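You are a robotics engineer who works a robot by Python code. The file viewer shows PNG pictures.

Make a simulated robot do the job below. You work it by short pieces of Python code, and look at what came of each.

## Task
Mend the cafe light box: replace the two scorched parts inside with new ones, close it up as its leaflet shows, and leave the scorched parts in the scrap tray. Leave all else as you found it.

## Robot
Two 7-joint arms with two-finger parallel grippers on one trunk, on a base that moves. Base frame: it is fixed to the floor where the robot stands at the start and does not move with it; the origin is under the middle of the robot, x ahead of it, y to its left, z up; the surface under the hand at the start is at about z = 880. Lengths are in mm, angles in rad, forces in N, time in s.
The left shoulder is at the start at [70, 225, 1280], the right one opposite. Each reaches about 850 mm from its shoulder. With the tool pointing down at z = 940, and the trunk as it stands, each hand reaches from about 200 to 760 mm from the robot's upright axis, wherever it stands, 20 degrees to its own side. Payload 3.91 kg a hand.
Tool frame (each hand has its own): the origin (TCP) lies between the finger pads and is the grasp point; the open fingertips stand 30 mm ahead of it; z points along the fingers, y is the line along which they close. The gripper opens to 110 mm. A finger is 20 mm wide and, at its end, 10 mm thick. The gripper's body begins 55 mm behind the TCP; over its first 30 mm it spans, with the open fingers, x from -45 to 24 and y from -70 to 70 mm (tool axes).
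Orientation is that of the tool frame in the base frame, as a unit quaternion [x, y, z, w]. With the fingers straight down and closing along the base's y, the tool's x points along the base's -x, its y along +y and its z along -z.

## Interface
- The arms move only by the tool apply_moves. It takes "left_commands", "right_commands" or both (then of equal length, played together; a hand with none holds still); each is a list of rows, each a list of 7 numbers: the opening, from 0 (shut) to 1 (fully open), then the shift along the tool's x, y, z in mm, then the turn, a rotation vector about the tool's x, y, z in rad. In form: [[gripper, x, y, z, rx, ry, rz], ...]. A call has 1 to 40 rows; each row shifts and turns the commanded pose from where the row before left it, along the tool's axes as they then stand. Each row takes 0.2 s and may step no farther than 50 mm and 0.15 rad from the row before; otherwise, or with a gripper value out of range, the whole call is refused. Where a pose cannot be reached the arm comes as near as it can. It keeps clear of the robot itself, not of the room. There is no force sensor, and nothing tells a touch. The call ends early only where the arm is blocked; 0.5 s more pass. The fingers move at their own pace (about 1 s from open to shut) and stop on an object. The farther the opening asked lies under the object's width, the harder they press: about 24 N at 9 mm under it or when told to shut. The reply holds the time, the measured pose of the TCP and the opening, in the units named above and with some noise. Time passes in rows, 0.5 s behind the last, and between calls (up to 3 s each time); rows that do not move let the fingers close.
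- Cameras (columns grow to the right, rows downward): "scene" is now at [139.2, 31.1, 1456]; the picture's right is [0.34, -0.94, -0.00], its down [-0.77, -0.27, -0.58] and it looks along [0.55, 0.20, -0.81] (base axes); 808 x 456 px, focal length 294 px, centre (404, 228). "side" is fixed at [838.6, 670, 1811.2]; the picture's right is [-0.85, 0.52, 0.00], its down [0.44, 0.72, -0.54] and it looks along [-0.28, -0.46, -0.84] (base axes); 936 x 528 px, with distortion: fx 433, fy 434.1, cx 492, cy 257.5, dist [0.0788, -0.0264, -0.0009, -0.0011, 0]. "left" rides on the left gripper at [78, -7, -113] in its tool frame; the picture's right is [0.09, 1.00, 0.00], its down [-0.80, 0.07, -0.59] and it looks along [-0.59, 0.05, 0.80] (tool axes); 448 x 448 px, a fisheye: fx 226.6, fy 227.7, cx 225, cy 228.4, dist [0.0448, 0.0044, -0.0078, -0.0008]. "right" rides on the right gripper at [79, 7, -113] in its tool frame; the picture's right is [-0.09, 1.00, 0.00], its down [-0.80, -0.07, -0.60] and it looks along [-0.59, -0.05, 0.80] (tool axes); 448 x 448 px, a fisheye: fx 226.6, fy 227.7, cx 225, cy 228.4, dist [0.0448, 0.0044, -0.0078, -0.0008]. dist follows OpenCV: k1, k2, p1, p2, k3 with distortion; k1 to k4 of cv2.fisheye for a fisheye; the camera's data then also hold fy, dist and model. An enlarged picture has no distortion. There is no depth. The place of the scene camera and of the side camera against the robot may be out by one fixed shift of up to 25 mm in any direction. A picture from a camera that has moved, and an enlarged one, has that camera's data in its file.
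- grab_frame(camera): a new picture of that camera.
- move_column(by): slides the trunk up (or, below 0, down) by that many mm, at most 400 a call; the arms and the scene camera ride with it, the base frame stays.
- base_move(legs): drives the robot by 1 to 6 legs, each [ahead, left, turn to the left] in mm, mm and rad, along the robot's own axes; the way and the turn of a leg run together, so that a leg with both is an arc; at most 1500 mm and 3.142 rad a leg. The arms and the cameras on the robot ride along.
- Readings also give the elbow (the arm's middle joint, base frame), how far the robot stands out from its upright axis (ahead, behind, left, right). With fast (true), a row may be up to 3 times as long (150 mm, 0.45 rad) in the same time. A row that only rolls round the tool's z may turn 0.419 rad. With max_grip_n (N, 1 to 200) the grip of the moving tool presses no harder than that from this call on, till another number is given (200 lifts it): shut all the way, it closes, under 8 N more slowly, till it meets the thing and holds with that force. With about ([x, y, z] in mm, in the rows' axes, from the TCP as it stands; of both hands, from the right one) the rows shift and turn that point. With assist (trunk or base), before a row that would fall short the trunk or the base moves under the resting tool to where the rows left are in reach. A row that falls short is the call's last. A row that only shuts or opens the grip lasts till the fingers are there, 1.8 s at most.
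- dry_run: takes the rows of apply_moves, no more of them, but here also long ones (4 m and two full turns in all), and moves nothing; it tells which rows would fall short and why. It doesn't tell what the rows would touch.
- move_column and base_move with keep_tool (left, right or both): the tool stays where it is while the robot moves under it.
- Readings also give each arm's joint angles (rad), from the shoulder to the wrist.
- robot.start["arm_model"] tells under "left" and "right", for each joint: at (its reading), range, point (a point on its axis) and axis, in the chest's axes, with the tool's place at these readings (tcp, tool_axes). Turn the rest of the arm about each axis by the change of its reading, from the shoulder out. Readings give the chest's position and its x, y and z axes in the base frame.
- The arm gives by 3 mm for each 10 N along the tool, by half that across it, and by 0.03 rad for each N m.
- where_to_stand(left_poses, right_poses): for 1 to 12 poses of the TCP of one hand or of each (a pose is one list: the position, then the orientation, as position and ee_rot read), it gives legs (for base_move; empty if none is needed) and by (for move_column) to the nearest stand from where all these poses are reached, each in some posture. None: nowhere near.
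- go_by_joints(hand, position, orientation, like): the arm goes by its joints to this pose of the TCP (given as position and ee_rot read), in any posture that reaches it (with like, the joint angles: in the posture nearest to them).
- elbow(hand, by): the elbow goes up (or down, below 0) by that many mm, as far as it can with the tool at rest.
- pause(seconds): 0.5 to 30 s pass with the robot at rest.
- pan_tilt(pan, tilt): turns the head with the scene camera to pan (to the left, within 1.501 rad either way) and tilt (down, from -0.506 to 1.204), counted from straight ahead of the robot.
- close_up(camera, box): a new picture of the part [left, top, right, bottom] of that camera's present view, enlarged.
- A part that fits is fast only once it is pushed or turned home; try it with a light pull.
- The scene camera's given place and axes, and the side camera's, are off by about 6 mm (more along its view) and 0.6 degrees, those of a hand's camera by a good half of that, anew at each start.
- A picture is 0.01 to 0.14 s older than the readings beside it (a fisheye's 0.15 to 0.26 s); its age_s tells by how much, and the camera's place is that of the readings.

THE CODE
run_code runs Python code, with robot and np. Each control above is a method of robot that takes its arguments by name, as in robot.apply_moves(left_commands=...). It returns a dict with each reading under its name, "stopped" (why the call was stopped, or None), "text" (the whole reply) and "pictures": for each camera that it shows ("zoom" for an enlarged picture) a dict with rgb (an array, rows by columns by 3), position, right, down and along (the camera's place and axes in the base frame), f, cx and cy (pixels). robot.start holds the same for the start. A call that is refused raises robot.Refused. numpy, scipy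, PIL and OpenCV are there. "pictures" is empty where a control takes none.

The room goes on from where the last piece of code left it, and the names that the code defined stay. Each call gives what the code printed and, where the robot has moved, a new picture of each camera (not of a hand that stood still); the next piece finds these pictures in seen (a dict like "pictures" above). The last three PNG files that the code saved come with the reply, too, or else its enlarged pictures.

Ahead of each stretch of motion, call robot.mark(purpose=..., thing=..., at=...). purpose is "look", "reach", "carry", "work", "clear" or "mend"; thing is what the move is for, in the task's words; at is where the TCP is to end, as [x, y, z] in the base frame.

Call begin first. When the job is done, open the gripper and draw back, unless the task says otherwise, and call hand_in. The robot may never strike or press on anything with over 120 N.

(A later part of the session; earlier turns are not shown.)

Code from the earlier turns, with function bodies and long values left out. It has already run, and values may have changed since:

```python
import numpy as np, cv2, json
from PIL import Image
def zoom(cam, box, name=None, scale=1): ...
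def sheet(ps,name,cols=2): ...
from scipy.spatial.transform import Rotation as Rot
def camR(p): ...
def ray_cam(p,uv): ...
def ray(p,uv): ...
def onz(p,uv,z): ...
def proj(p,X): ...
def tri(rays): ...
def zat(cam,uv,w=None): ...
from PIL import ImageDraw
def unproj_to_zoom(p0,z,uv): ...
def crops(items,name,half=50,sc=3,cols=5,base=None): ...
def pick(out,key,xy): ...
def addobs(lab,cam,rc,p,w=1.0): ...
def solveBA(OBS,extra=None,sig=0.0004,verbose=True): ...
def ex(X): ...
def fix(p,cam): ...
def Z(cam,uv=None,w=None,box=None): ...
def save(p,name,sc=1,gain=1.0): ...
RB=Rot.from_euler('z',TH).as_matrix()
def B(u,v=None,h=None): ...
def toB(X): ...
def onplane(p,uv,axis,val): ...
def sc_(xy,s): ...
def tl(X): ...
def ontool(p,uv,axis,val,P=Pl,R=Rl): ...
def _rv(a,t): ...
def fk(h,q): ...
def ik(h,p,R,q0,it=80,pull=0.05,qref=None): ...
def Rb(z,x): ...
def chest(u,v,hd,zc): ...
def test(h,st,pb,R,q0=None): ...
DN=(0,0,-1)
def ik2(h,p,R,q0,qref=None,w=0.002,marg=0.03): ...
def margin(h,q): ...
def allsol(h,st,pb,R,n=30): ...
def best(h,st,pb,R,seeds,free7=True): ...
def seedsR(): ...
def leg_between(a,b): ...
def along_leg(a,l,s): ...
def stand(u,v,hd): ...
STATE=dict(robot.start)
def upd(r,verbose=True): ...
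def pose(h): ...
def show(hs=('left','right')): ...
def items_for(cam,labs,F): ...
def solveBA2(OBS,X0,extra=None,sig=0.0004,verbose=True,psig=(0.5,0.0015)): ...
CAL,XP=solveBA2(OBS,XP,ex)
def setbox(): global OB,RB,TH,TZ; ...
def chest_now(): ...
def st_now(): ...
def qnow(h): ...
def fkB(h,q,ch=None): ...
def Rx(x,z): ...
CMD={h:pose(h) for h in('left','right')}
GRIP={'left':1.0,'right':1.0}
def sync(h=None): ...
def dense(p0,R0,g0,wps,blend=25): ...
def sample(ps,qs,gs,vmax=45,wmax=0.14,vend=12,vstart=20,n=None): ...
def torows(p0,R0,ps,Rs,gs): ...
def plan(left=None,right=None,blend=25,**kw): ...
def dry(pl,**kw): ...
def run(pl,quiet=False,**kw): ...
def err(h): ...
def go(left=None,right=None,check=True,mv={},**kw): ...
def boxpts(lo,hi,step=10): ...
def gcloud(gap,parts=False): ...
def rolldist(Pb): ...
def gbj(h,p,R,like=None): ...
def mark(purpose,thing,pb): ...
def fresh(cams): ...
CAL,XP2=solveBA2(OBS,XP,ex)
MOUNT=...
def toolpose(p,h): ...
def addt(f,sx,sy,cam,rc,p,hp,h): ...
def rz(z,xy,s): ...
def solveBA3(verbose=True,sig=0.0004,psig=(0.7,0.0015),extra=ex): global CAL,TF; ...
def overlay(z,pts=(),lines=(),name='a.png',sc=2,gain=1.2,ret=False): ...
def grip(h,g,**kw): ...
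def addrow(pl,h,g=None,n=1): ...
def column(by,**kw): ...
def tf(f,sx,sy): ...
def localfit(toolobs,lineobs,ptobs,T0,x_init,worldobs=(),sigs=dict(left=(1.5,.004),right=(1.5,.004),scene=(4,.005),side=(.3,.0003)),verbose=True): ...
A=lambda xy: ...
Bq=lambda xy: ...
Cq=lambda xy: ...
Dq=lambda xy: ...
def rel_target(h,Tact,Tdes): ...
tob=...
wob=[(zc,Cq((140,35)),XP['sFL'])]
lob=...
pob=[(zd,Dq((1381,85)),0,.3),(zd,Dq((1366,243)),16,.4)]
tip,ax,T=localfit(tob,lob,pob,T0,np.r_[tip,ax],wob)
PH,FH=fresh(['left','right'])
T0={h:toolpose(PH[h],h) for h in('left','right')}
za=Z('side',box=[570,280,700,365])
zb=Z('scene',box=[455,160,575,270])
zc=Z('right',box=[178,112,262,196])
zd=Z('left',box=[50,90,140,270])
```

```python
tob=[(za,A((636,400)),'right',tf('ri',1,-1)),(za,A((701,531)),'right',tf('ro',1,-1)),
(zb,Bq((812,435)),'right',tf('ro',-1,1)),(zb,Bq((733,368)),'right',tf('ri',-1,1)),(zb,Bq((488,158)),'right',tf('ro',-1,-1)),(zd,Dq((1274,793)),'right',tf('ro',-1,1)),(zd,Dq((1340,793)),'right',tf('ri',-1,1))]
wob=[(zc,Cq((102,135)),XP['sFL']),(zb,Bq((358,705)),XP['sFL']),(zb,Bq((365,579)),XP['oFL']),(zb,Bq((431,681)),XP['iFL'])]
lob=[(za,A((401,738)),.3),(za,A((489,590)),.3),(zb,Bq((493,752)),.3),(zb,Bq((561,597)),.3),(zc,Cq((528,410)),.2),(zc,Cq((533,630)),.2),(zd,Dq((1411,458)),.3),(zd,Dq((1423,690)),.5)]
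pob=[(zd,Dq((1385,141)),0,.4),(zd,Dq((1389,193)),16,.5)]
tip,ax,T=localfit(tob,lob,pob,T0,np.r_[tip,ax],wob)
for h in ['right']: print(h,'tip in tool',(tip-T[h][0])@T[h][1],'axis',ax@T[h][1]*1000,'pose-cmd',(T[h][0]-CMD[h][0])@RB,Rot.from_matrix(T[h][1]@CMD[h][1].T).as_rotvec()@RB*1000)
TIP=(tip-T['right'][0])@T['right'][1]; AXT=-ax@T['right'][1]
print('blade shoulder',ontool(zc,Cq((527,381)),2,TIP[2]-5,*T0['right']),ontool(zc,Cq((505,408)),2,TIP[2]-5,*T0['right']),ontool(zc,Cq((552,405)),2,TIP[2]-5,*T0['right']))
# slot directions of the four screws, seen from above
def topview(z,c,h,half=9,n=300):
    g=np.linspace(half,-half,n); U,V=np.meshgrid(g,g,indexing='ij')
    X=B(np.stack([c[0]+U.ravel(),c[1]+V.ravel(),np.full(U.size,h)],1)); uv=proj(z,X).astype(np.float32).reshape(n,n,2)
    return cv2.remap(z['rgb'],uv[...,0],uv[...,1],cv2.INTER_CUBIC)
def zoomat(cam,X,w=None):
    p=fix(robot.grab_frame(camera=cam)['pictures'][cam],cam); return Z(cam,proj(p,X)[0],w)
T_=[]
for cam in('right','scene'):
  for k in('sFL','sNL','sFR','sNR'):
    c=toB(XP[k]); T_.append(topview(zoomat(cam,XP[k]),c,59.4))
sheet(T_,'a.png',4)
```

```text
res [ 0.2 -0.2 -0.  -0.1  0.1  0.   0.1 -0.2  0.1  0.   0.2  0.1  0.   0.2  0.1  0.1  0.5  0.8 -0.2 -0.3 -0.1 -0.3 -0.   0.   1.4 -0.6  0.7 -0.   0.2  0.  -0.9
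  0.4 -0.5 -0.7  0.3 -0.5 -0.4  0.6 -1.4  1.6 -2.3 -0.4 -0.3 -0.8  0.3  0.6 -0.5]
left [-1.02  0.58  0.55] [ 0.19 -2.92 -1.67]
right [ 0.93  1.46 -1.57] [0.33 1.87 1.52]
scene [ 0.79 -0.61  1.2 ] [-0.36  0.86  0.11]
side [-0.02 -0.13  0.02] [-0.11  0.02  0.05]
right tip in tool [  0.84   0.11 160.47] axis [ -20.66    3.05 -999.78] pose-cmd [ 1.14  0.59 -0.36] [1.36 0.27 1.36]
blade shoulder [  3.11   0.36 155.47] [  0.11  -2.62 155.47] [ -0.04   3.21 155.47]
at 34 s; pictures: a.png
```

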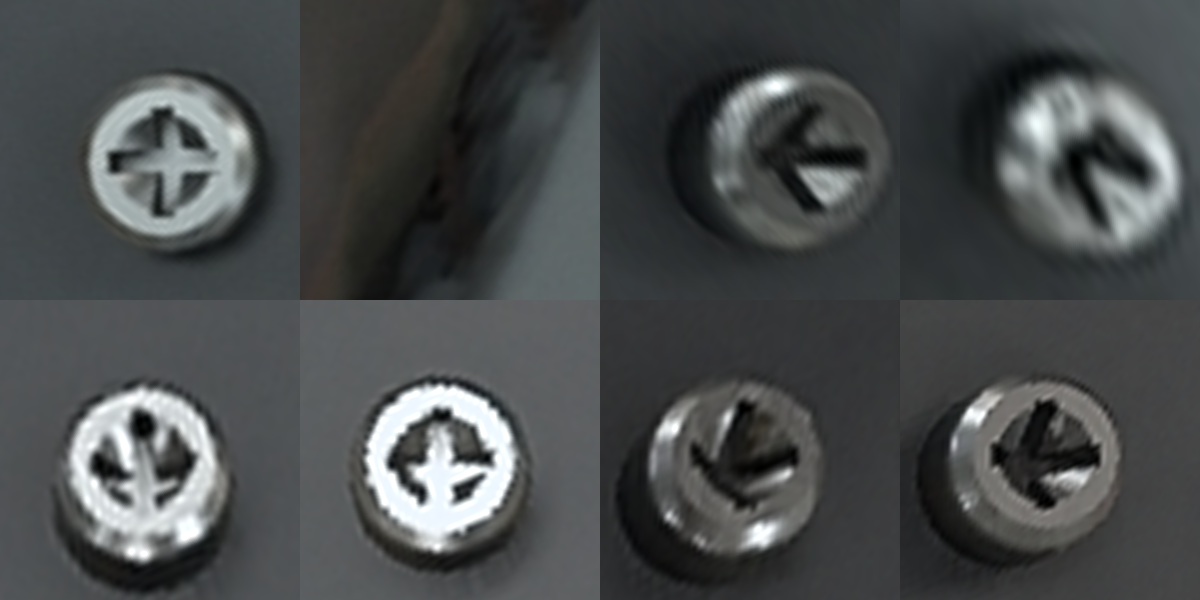

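```python
TIP=np.array([0.3,0.2,160.5])
def Rphi(deg): a=np.radians(deg); return Rb(DN,(np.cos(a),np.sin(a),0))
def tipwp(tb,deg,g=None):
    R=Rphi(deg); return (B(tb)-R@TIP,R,g)
SCR={k:toB(XP['s'+k]) for k in('FL','NL','FR','NR')}
HH=59.4
s=SCR['FL']
mark('reach','far-left screw',[s[0],s[1],HH+TIP[2]])
r=go(right=[tipwp([s[0]-8,s[1]-6,HH+52],-110),tipwp([s[0],s[1],HH+28],-180)],blend=40)
def look_screw(c,h,half=14,n=560,name=None,cam='right'):
    z=zoomat(cam,B(c[0],c[1],h)); im=topview(z,c,h,half,n)
    return z,im
z,im=look_screw(s,HH); 
def mark_circ(im,half,cs,rs=(5.3,3.3)):
    n=im.shape[0]; k=(n-1)/(2*half); I=Image.fromarray((255*(im/255.)**0.75).astype(np.uint8)); d=ImageDraw.Draw(I)
    for du,dv in cs:
        x,y=(n-1)/2-dv*k,(n-1)/2-du*k
        for r in rs: d.ellipse([x-r*k,y-r*k,x+r*k,y+r*k],outline=(255,0,255))
    return np.array(I)
sheet([mark_circ(im,14,[(0,0)]),cv2.resize(z['rgb'],(560,560))],'a.png')
```

```text
right err (array([-1.4,  0.3,  0.3]), array([-2.3, -1.7,  2.3]))
right tcp [ 89.42 192.45 248.22] z [ 0. -0. -1.] x [-1. -0. -0.] gap 31.5 q [ 1.72  0.01 -1.95  1.1  -1.3   0.3   2.73] elbow [-85. -38. 578.]
base [-462.18  151.7 ] 0.054 chest [49.9, 383.6, 1416.8] t 39.0
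at 39 s; pictures: scene, right, side, a.png
```

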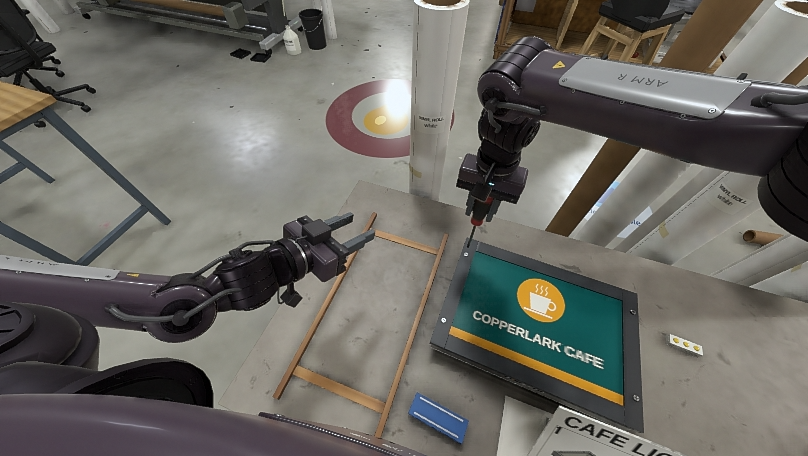

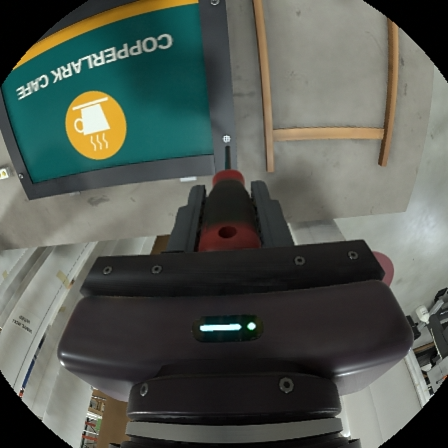

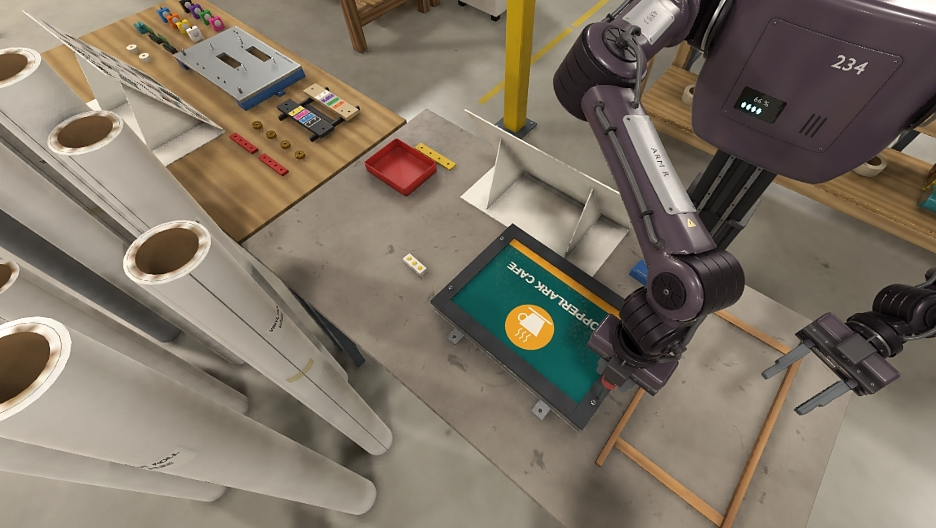

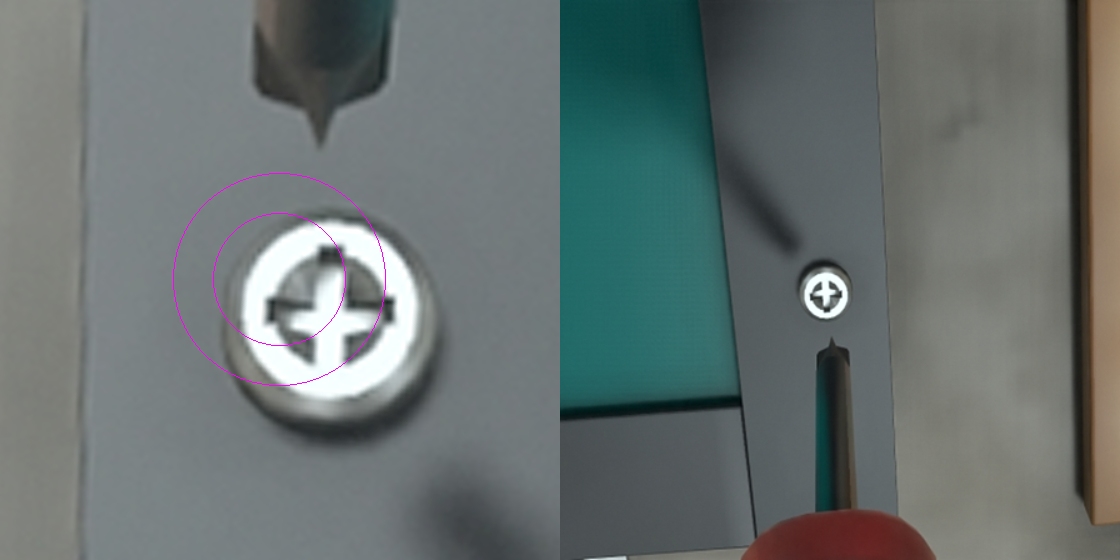

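```python
TIP=np.array([0.1,0.3,160.5])
def rect2B(c,h,xy,half=14,n=560):
    k=(n-1)/(2*half); return np.array([c[0]-(xy[1]-(n-1)/2)/k,c[1]-(xy[0]-(n-1)/2)/k,h])
def campose_tool(z,h='right'):
    "tool pose consistent with the (calibrated) picture z"
    R=camR(z)@CAL[h][1].T; p=z['position']-R@CAL[h][0]; Rt=R@MOUNT[h][1].T; return p-Rt@MOUNT[h][0],Rt
def tipcmd(): return toB(CMD['right'][0]+CMD['right'][1]@TIP)
def offset_from_view(z,Xb,depth):
    "Xb: where the thing appears (box coords on the rectifying plane); depth: its tool z. Returns its place as commanded-frame box coords"
    t,R=campose_tool(z); o=(z['position']-t)@R; d=(B(Xb)-z['position'])@R; P=o+d*(depth-o[2])/d[2]
    return P,toB(CMD['right'][0]+CMD['right'][1]@P)
P,aim=offset_from_view(z,rect2B(s,HH,(331,308)),160.5+28); print(P,aim,tipcmd())
za=zoomat('scene',B(s[0],s[1],HH+20)); zb=zoomat('left',B(s[0],s[1],HH+20)); zc=zoomat('side',B(s[0],s[1],HH+20))
line=[[B(s[0],s[1],HH),B(s[0],s[1],HH+90)]]; pts=[B(s[0],s[1],HH),B(s[0],s[1],HH+28)]
def cropat(z,X,half=100,sc=4,pts=(),lines=(),gain=1.3):
    c=proj(z,X)[0]; x0=int(c[0])-half;y0=int(c[1])-half; q=dict(z); q['rgb']=np.array(Image.fromarray(z['rgb']).crop((x0,y0,x0+2*half,y0+2*half))); q['cx']=z['cx']-x0;q['cy']=z['cy']-y0
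    return q,overlay(q,pts,lines,sc=sc,gain=gain,ret=True)
cs=[cropat(zz,B(s[0],s[1],HH+20),h,300/h,pts) for zz,h in((za,60),(zb,150),(zc,60))]
sheet([c[1] for c in cs],'a.png',3)
```

```text
[  1.89  -0.8  188.5 ] [ 88.94 191.31  59.4 ] [ 90.73 192.41  87.4 ]
at 39 s; pictures: a.png
```

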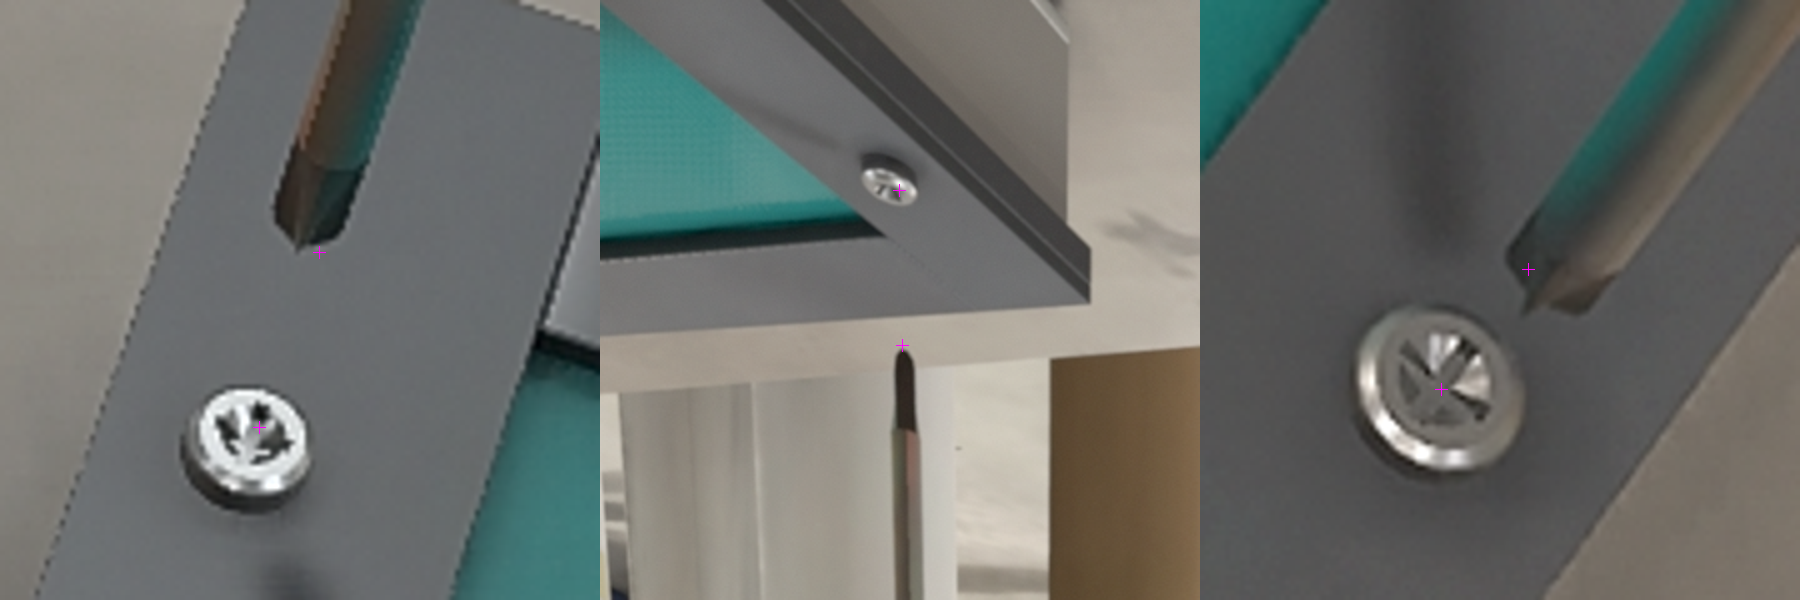

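```python
aim=np.array([89.15,191.4])
mark('work','far-left screw',[aim[0],aim[1],54.5+TIP[2]])
r=go(right=[tipwp([aim[0],aim[1],HH+12],-180),tipwp([aim[0],aim[1],54.5],-180)],vmax=12,vend=2.5,blend=5)
def views(c,h=HH+3,name='a.png',cams=('scene','left','side','right'),pts=()):
    X=B(c[0],c[1],h); out=[];zs={}
    for cam in cams:
        try:
            zz=zoomat(cam,X); hf={'scene':50,'side':50,'left':90,'right':75}[cam]
            zs[cam],im=cropat(zz,X,hf,225/hf,pts); out.append(im)
        except Exception as e: print(cam,e)
    if name: sheet(out,name,4)
    return zs,out
v0=views(s)
```

```text
right err (array([0.8, 0.8, 2.4]), array([-2. ,  0.3,  4.3]))
right tcp [ 90.09 191.92 217.42] z [-0. -0. -1.] x [-1. -0.  0.] gap 31.5 q [ 1.67 -0.01 -1.99  1.08 -1.24  0.28  2.73] elbow [-84. -34. 561.]
base [-462.18  151.7 ] 0.054 chest [49.8, 383.3, 1419.7] t 40.1
at 40 s; pictures: scene, right, side, a.png
```

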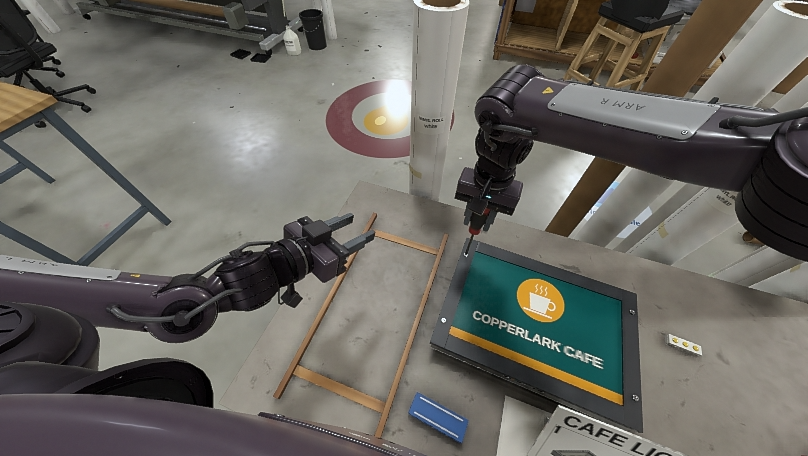

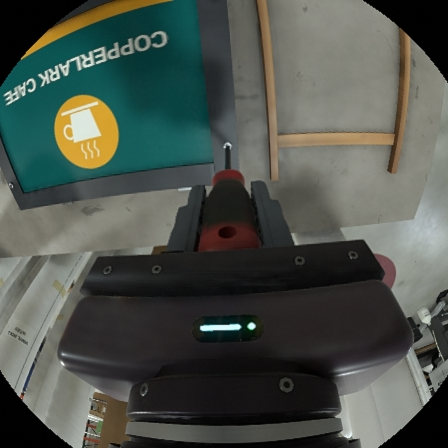

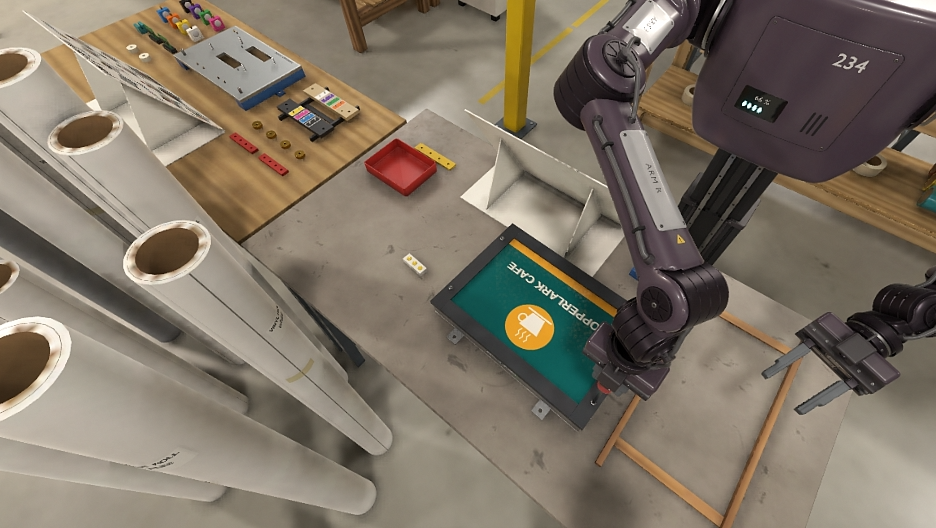

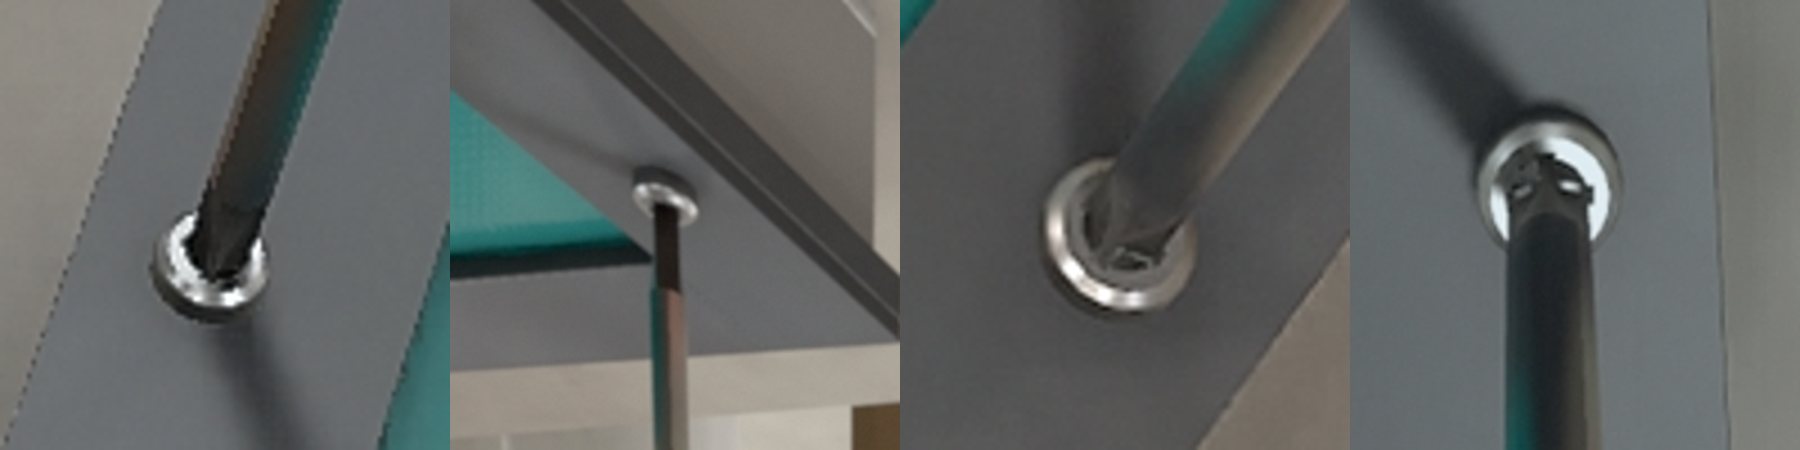

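```python
def rawrun(h,rows,quiet=True,**kw):
    for a in range(0,len(rows),40):
        part=[[float(x) for x in r] for r in rows[a:a+40]]
        r=upd(robot.apply_moves(**{h+'_commands':part},**kw))
        p,R=CMD[h]
        for row in part:
            p=p+R@row[1:4]; R=R@Rot.from_rotvec(row[4:7]).as_matrix()
        CMD[h]=(p,R); GRIP[h]=part[-1][0]
        if r.get('stopped'): print(r['text']); sync(h); return r
    if not quiet: print('err',err(h)); show([h])
    return r
def rollrows(deg,w=0.41,g=0.0):
    "deg>0: anticlockwise seen from above (tool pointing down)"
    a=np.radians(deg); n=int(np.ceil(abs(a)/w)); return [[g,0,0,0,0,0,-a/n]]*n
def phi(h='right'): x=RB.T@CMD[h][1][:,0]; return np.degrees(np.arctan2(x[1],x[0]))
rows=[[0,0,0,0.8,0,0,0]]+rollrows(135,0.3)
print(robot.dry_run(right_commands=rows+rollrows(135,0.3))['text'])
r=rawrun('right',rows,quiet=False)
v1=views(s,name=None); sheet(v0[1]+v1[1],'a.png',4)
```

```text
every row is in reach
err (array([1. , 0.8, 3.6]), array([ 1.4,  6.2, -0.3]))
right tcp [ 90.28 191.86 217.82] z [-0.01  0.   -1.  ] x [ 0.71 -0.71 -0.01] gap 31.5 q [ 1.81 -0.06 -2.24  1.16 -1.01  0.48  0.55] elbow [-88. -21. 601.]
base [-462.18  151.7 ] 0.054 chest [49.9, 383.3, 1419.2] t 42.4
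at 42 s; pictures: scene, right, side, a.png
```

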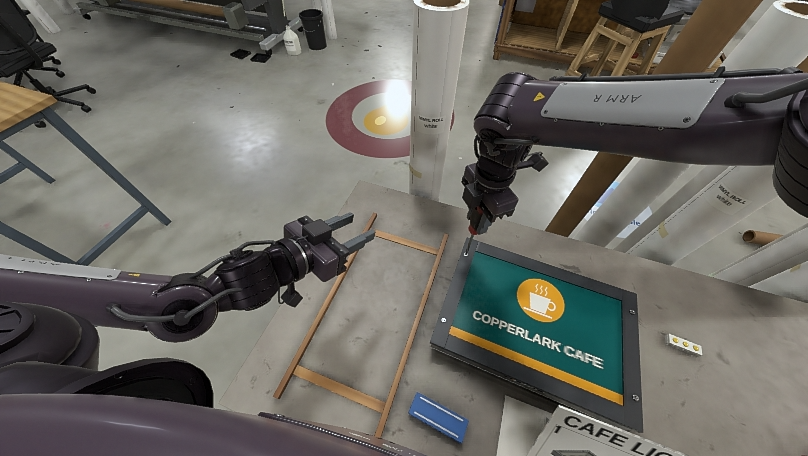

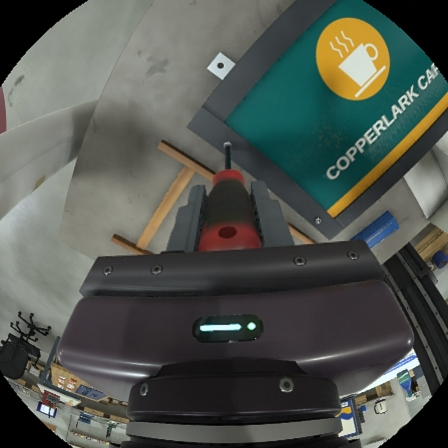

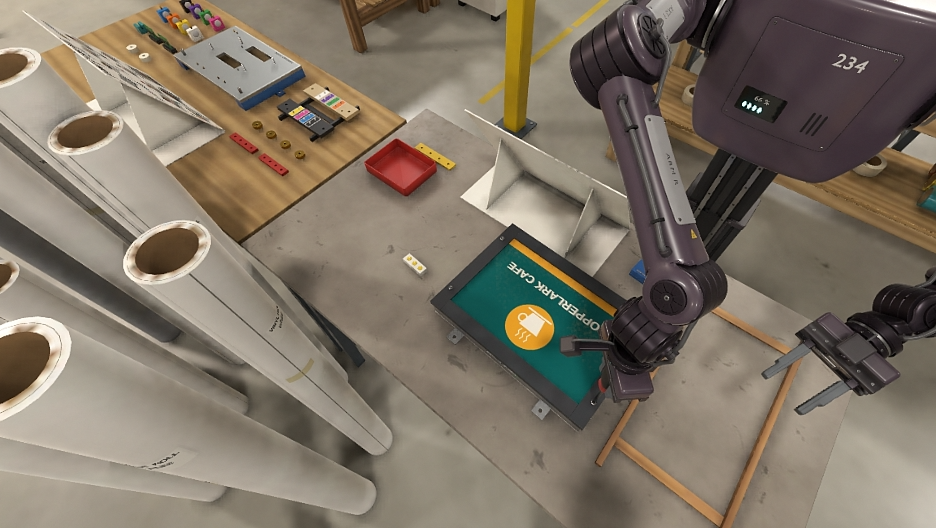

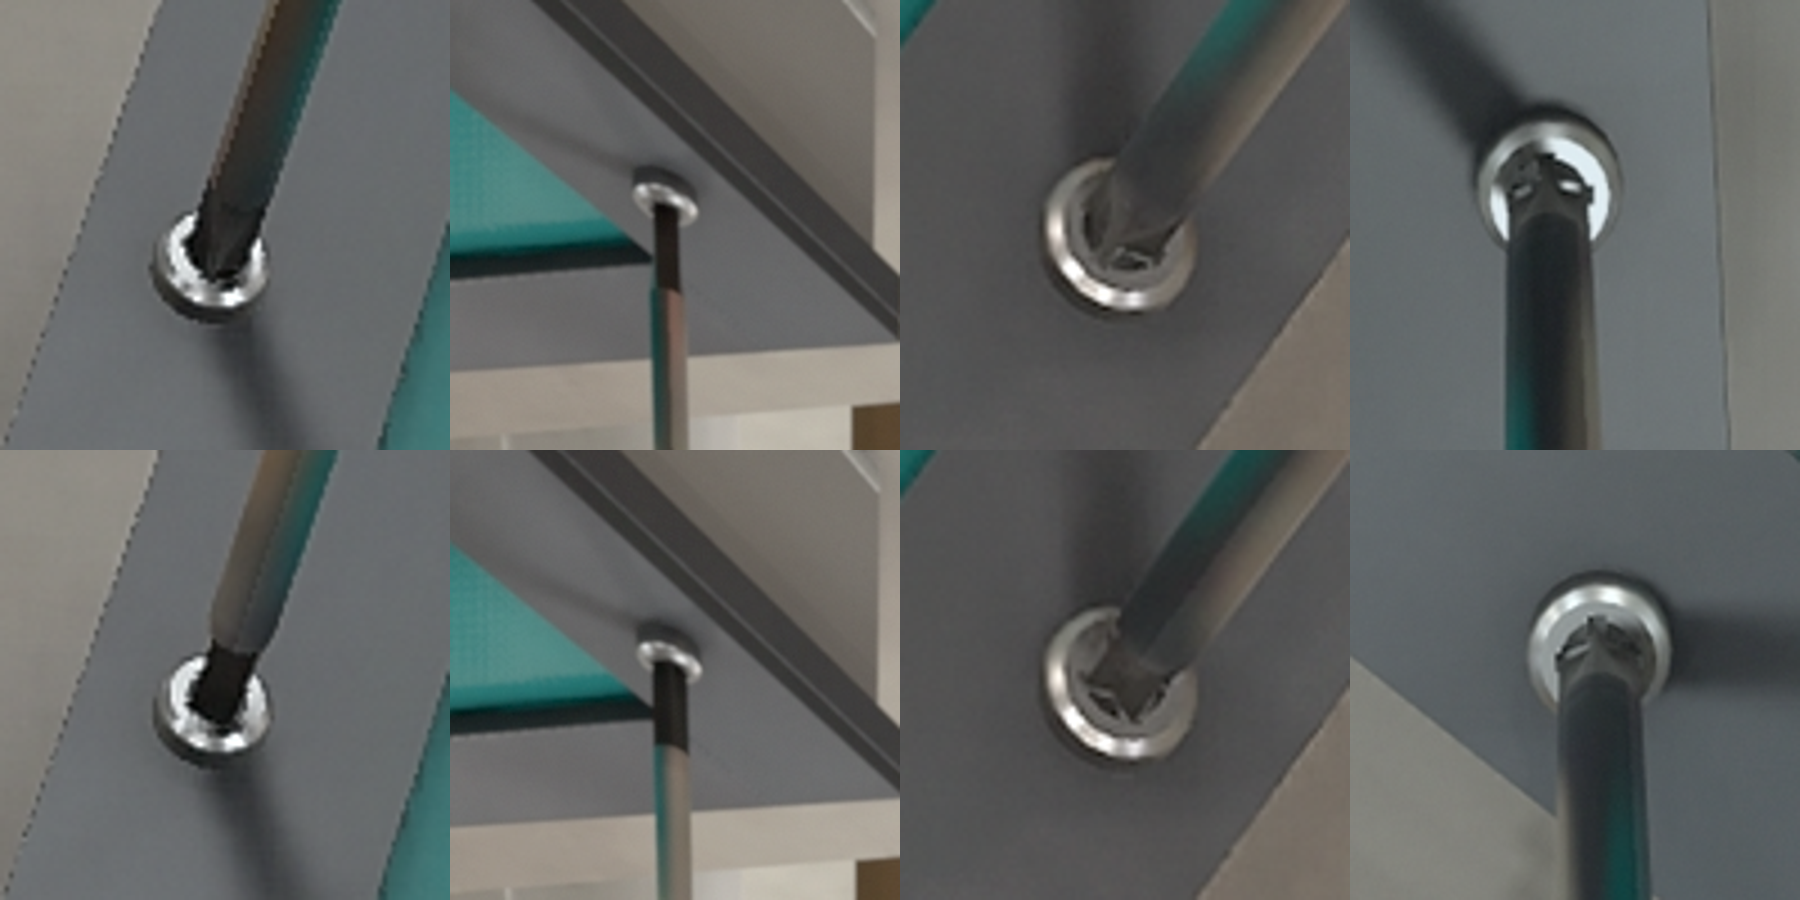

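```python
rows=rollrows(135)+[[0,0,0,-6,0,0,0],[0,0,0,-6,0,0,0]]
r=rawrun('right',rows,quiet=False); print(tipcmd(),phi())
v2=views(s,name=None)
z,im=look_screw(s,HH+0.75); 
sheet(v0[1]+v2[1],'a.png',4); save(mark_circ(im,14,[]),'b.png')
```

```text
err (array([ 0.1, -0.2,  0.4]), array([-2.4,  3.2,  0.4]))
right tcp [ 89.35 190.89 226.62] z [-0. -0. -1.] x [-0.  1. -0.] gap 31.5 q [ 1.81 -0.05 -2.21  1.16 -1.05  0.46 -1.82] elbow [-90. -19. 606.]
base [-462.18  151.7 ] 0.054 chest [50.9, 382.9, 1422.5] t 44.4
[ 89.55 191.2   65.7 ] 90.0
at 44 s; pictures: scene, right, side, a.png, b.png
```

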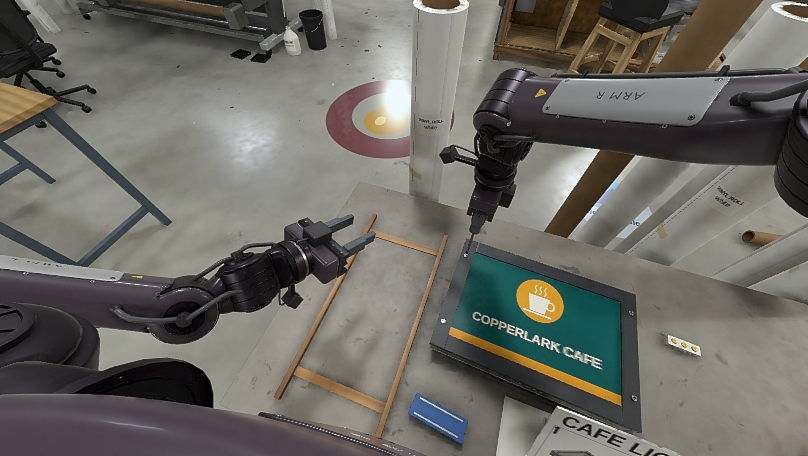

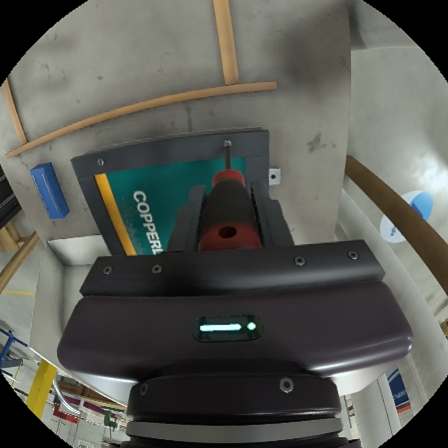

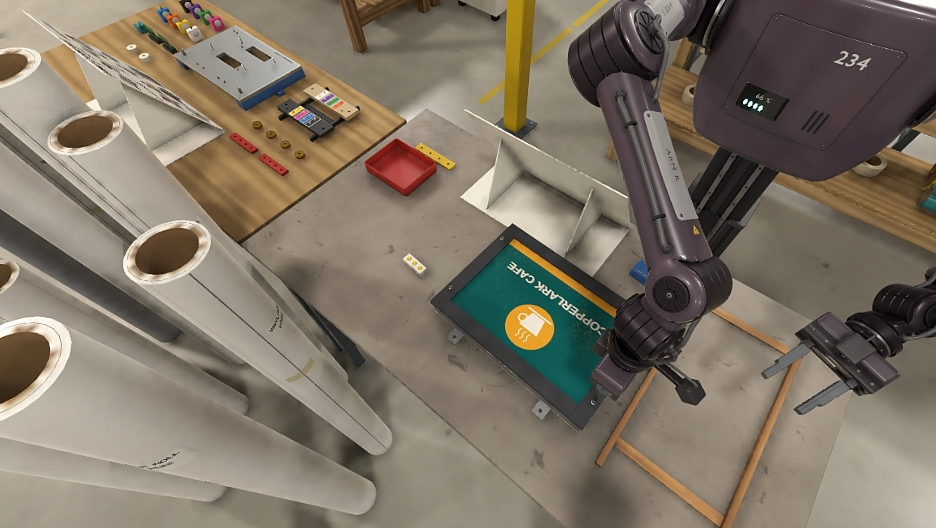

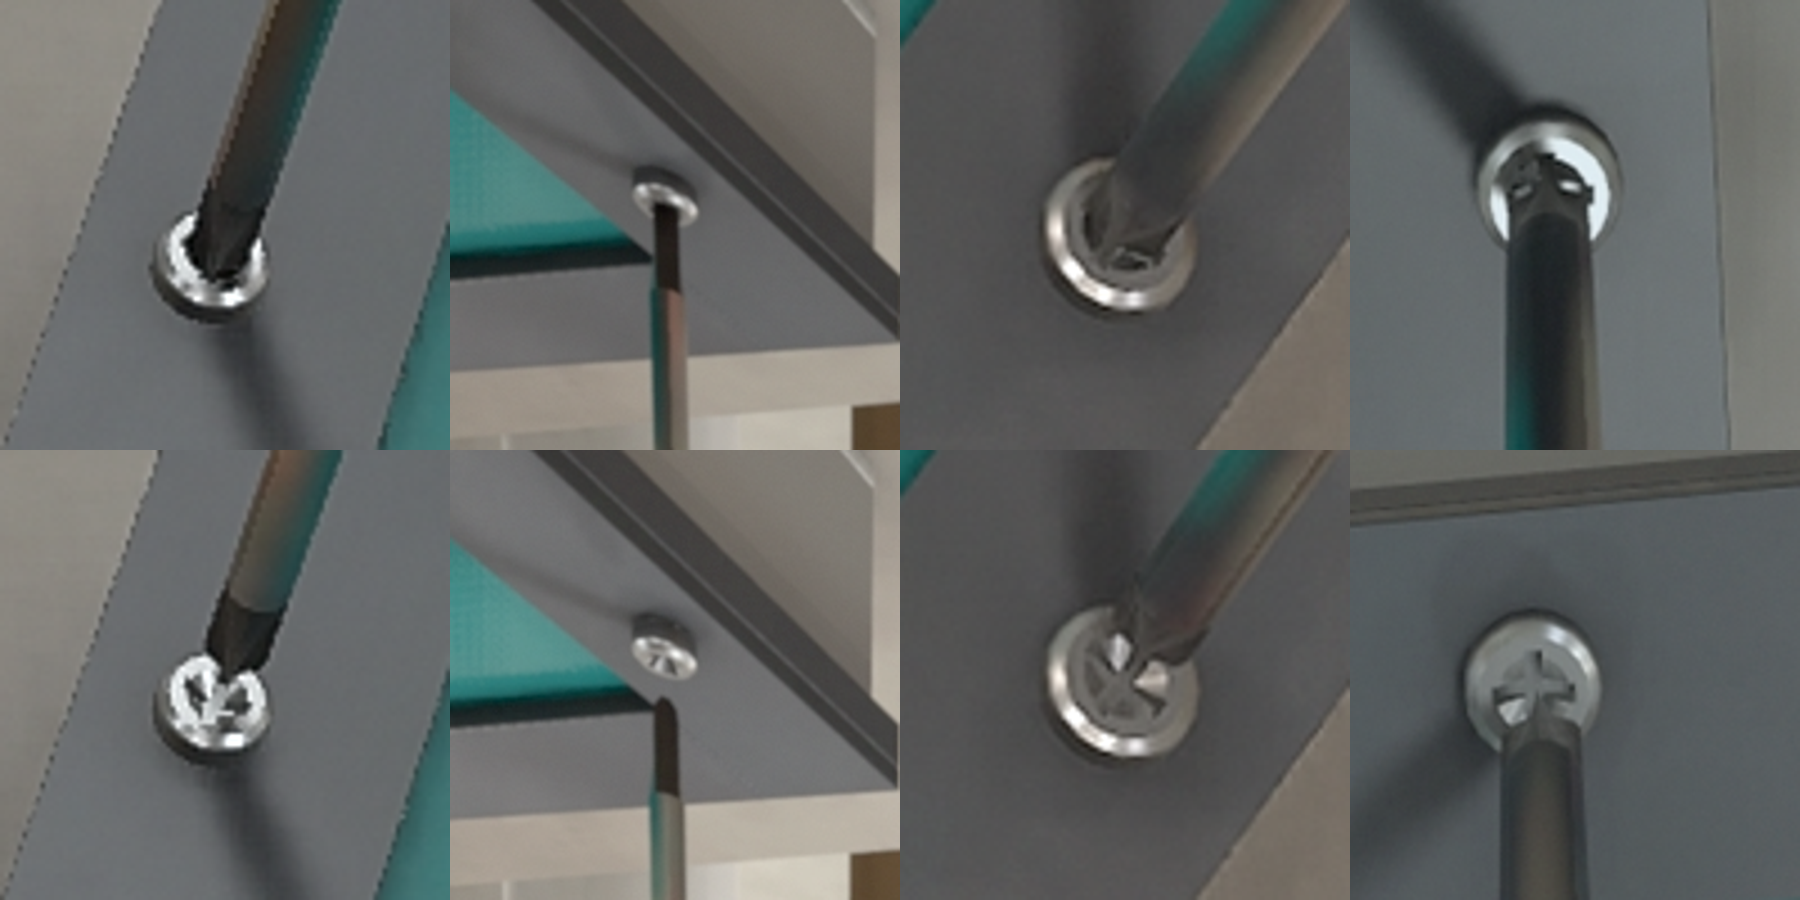

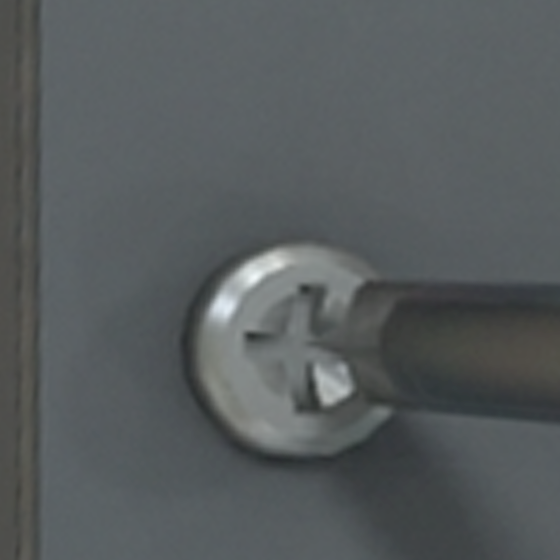

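```python
def vrows(h_to,steps):
    "vertical move of the tip to height h_to split by fractions"
    d=tipcmd()[2]-h_to; return [[0,0,0,d*f,0,0,0] for f in steps]
def stroke(head,rise,deg=270,back=True,lift=5.5,press=5.2):
    rows=rollrows(-deg) if back else []
    d=tipcmd()[2]-(head-press)
    rows+=[[0,0,0,d*f,0,0,0] for f in(0.45,0.35,0.2)]
    rows+=rollrows(deg)
    up=press+rise+lift
    rows+=[[0,0,0,0,0,0,0],[0,0,0,-up*.5,0,0,0],[0,0,0,-up*.5,0,0,0]]
    return rawrun('right',rows)
head=HH+0.8; V=[]
for k in range(2):
    r=stroke(head,0.8); head+=0.8
    V+=views(s,HH+4,name=None)[1]; print(head,tipcmd(),err('right'),qnow('right'))
sheet(V,'a.png',4)
```

```text
60.99999999999999 [ 89.55 191.2   66.5 ] (array([ 1.1,  0.7, -0.6]), array([-3.2, -2.4, -1.2])) [ 1.83 -0.07 -2.25  1.18 -1.    0.49 -1.78]
61.79999999999999 [ 89.55 191.2   67.3 ] (array([0.9, 1.3, 0.1]), array([-6.8,  2.5, -4. ])) [ 1.83 -0.06 -2.22  1.17 -1.04  0.48 -1.81]
at 57 s; pictures: scene, side, a.png
```

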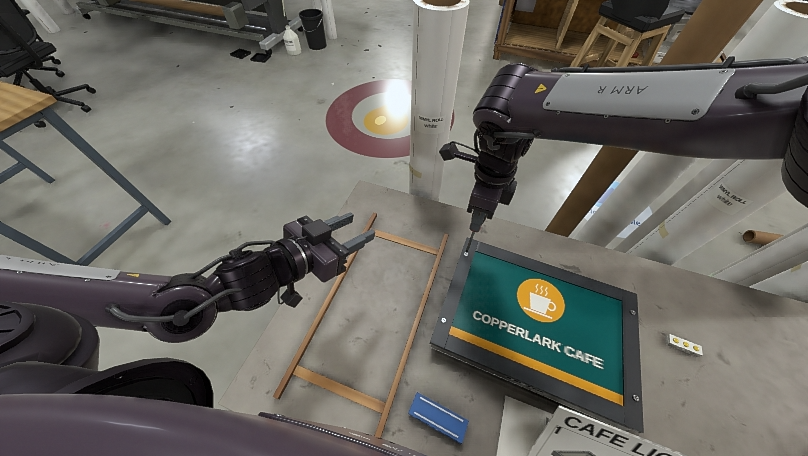

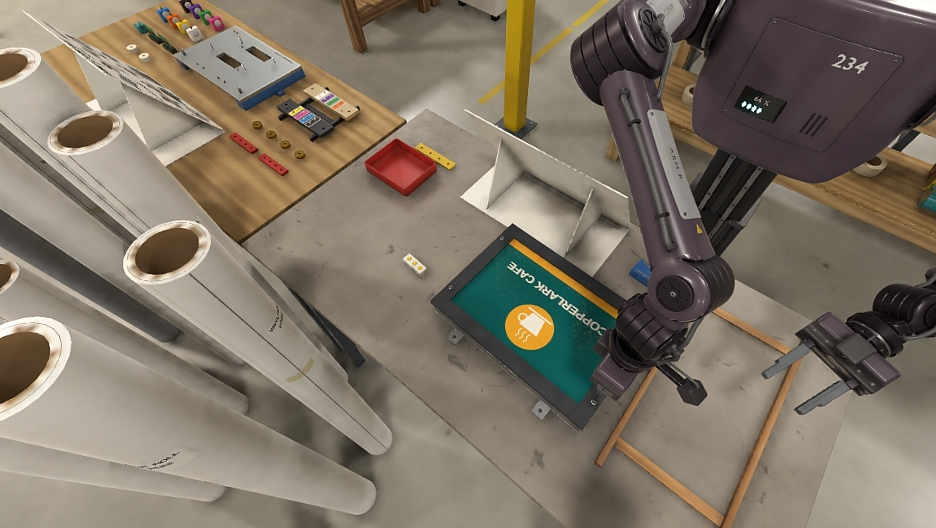

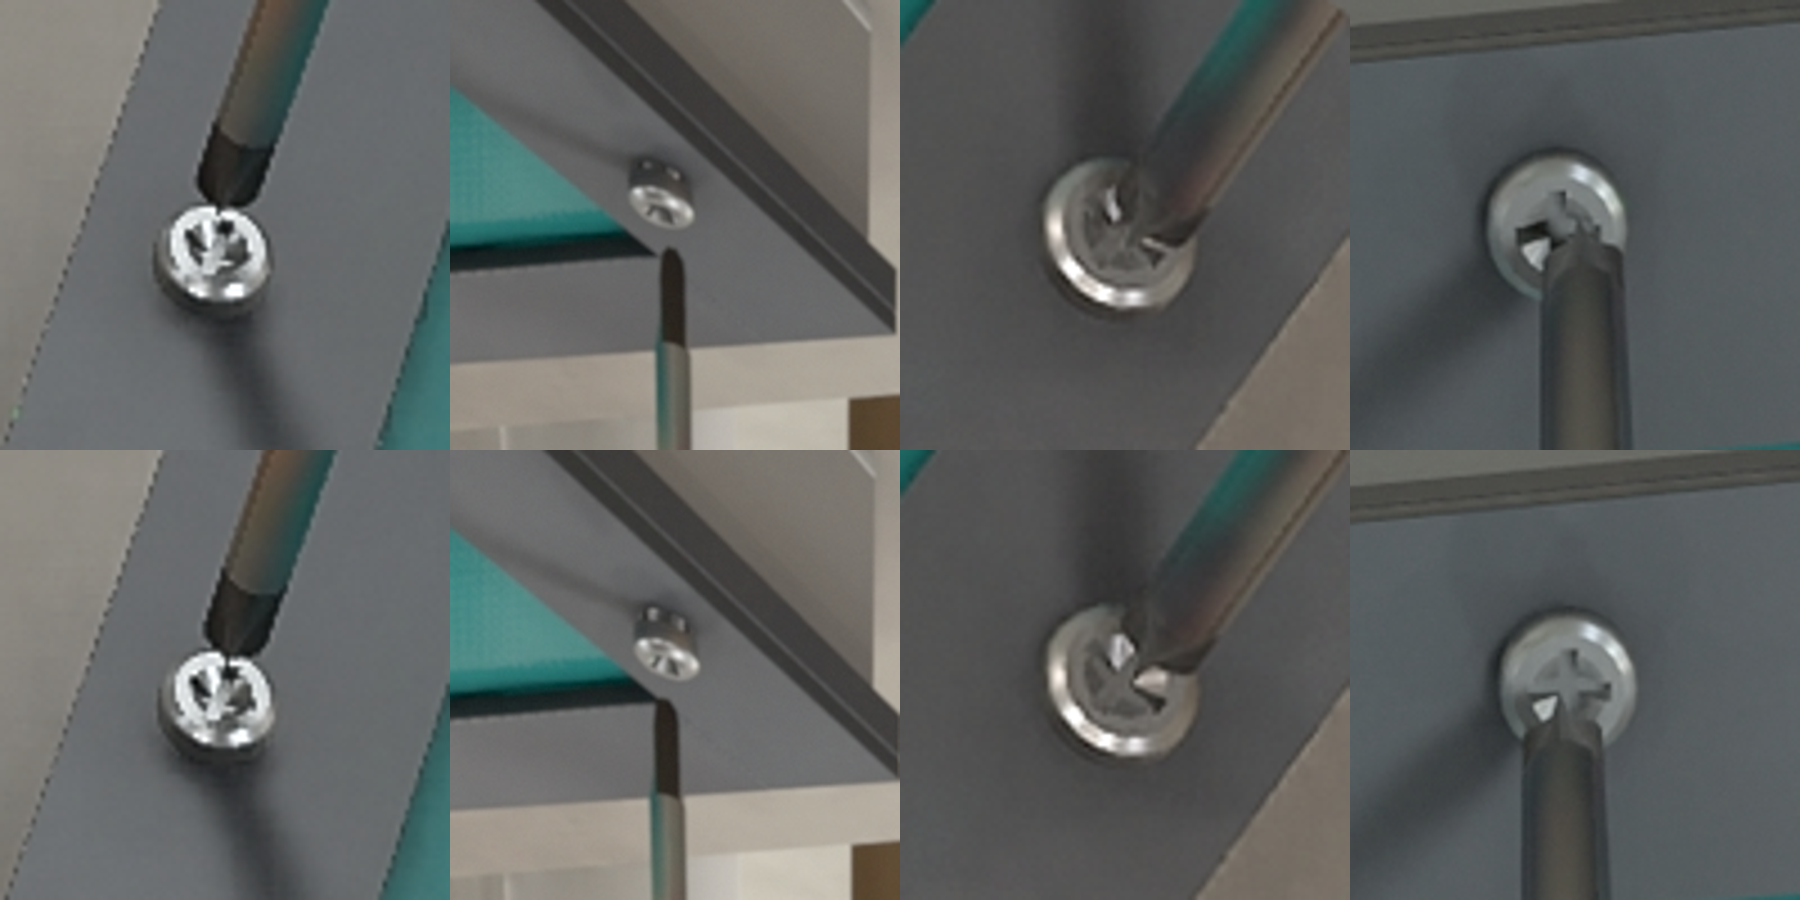

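```python
V=[]
for k in range(2):
    r=stroke(head,0.75); head+=0.75
    V+=views(s,HH+4,name=None)[1]; print(head,tipcmd(),err('right'),qnow('right'))
sheet(V,'a.png',4)
```

```text
62.54999999999999 [ 89.55 191.2   68.05] (array([-0.1,  0.2, -0.4]), array([ 3.2,  2.4, -1.2])) [ 1.85 -0.06 -2.25  1.2  -0.99  0.51 -1.78]
63.29999999999999 [ 89.55 191.2   68.8 ] (array([-1. , -0.4,  0.4]), array([-2.4,  3.2,  3.2])) [ 1.84 -0.06 -2.24  1.19 -1.01  0.49 -1.79]
at 70 s; pictures: scene, side, a.png
```

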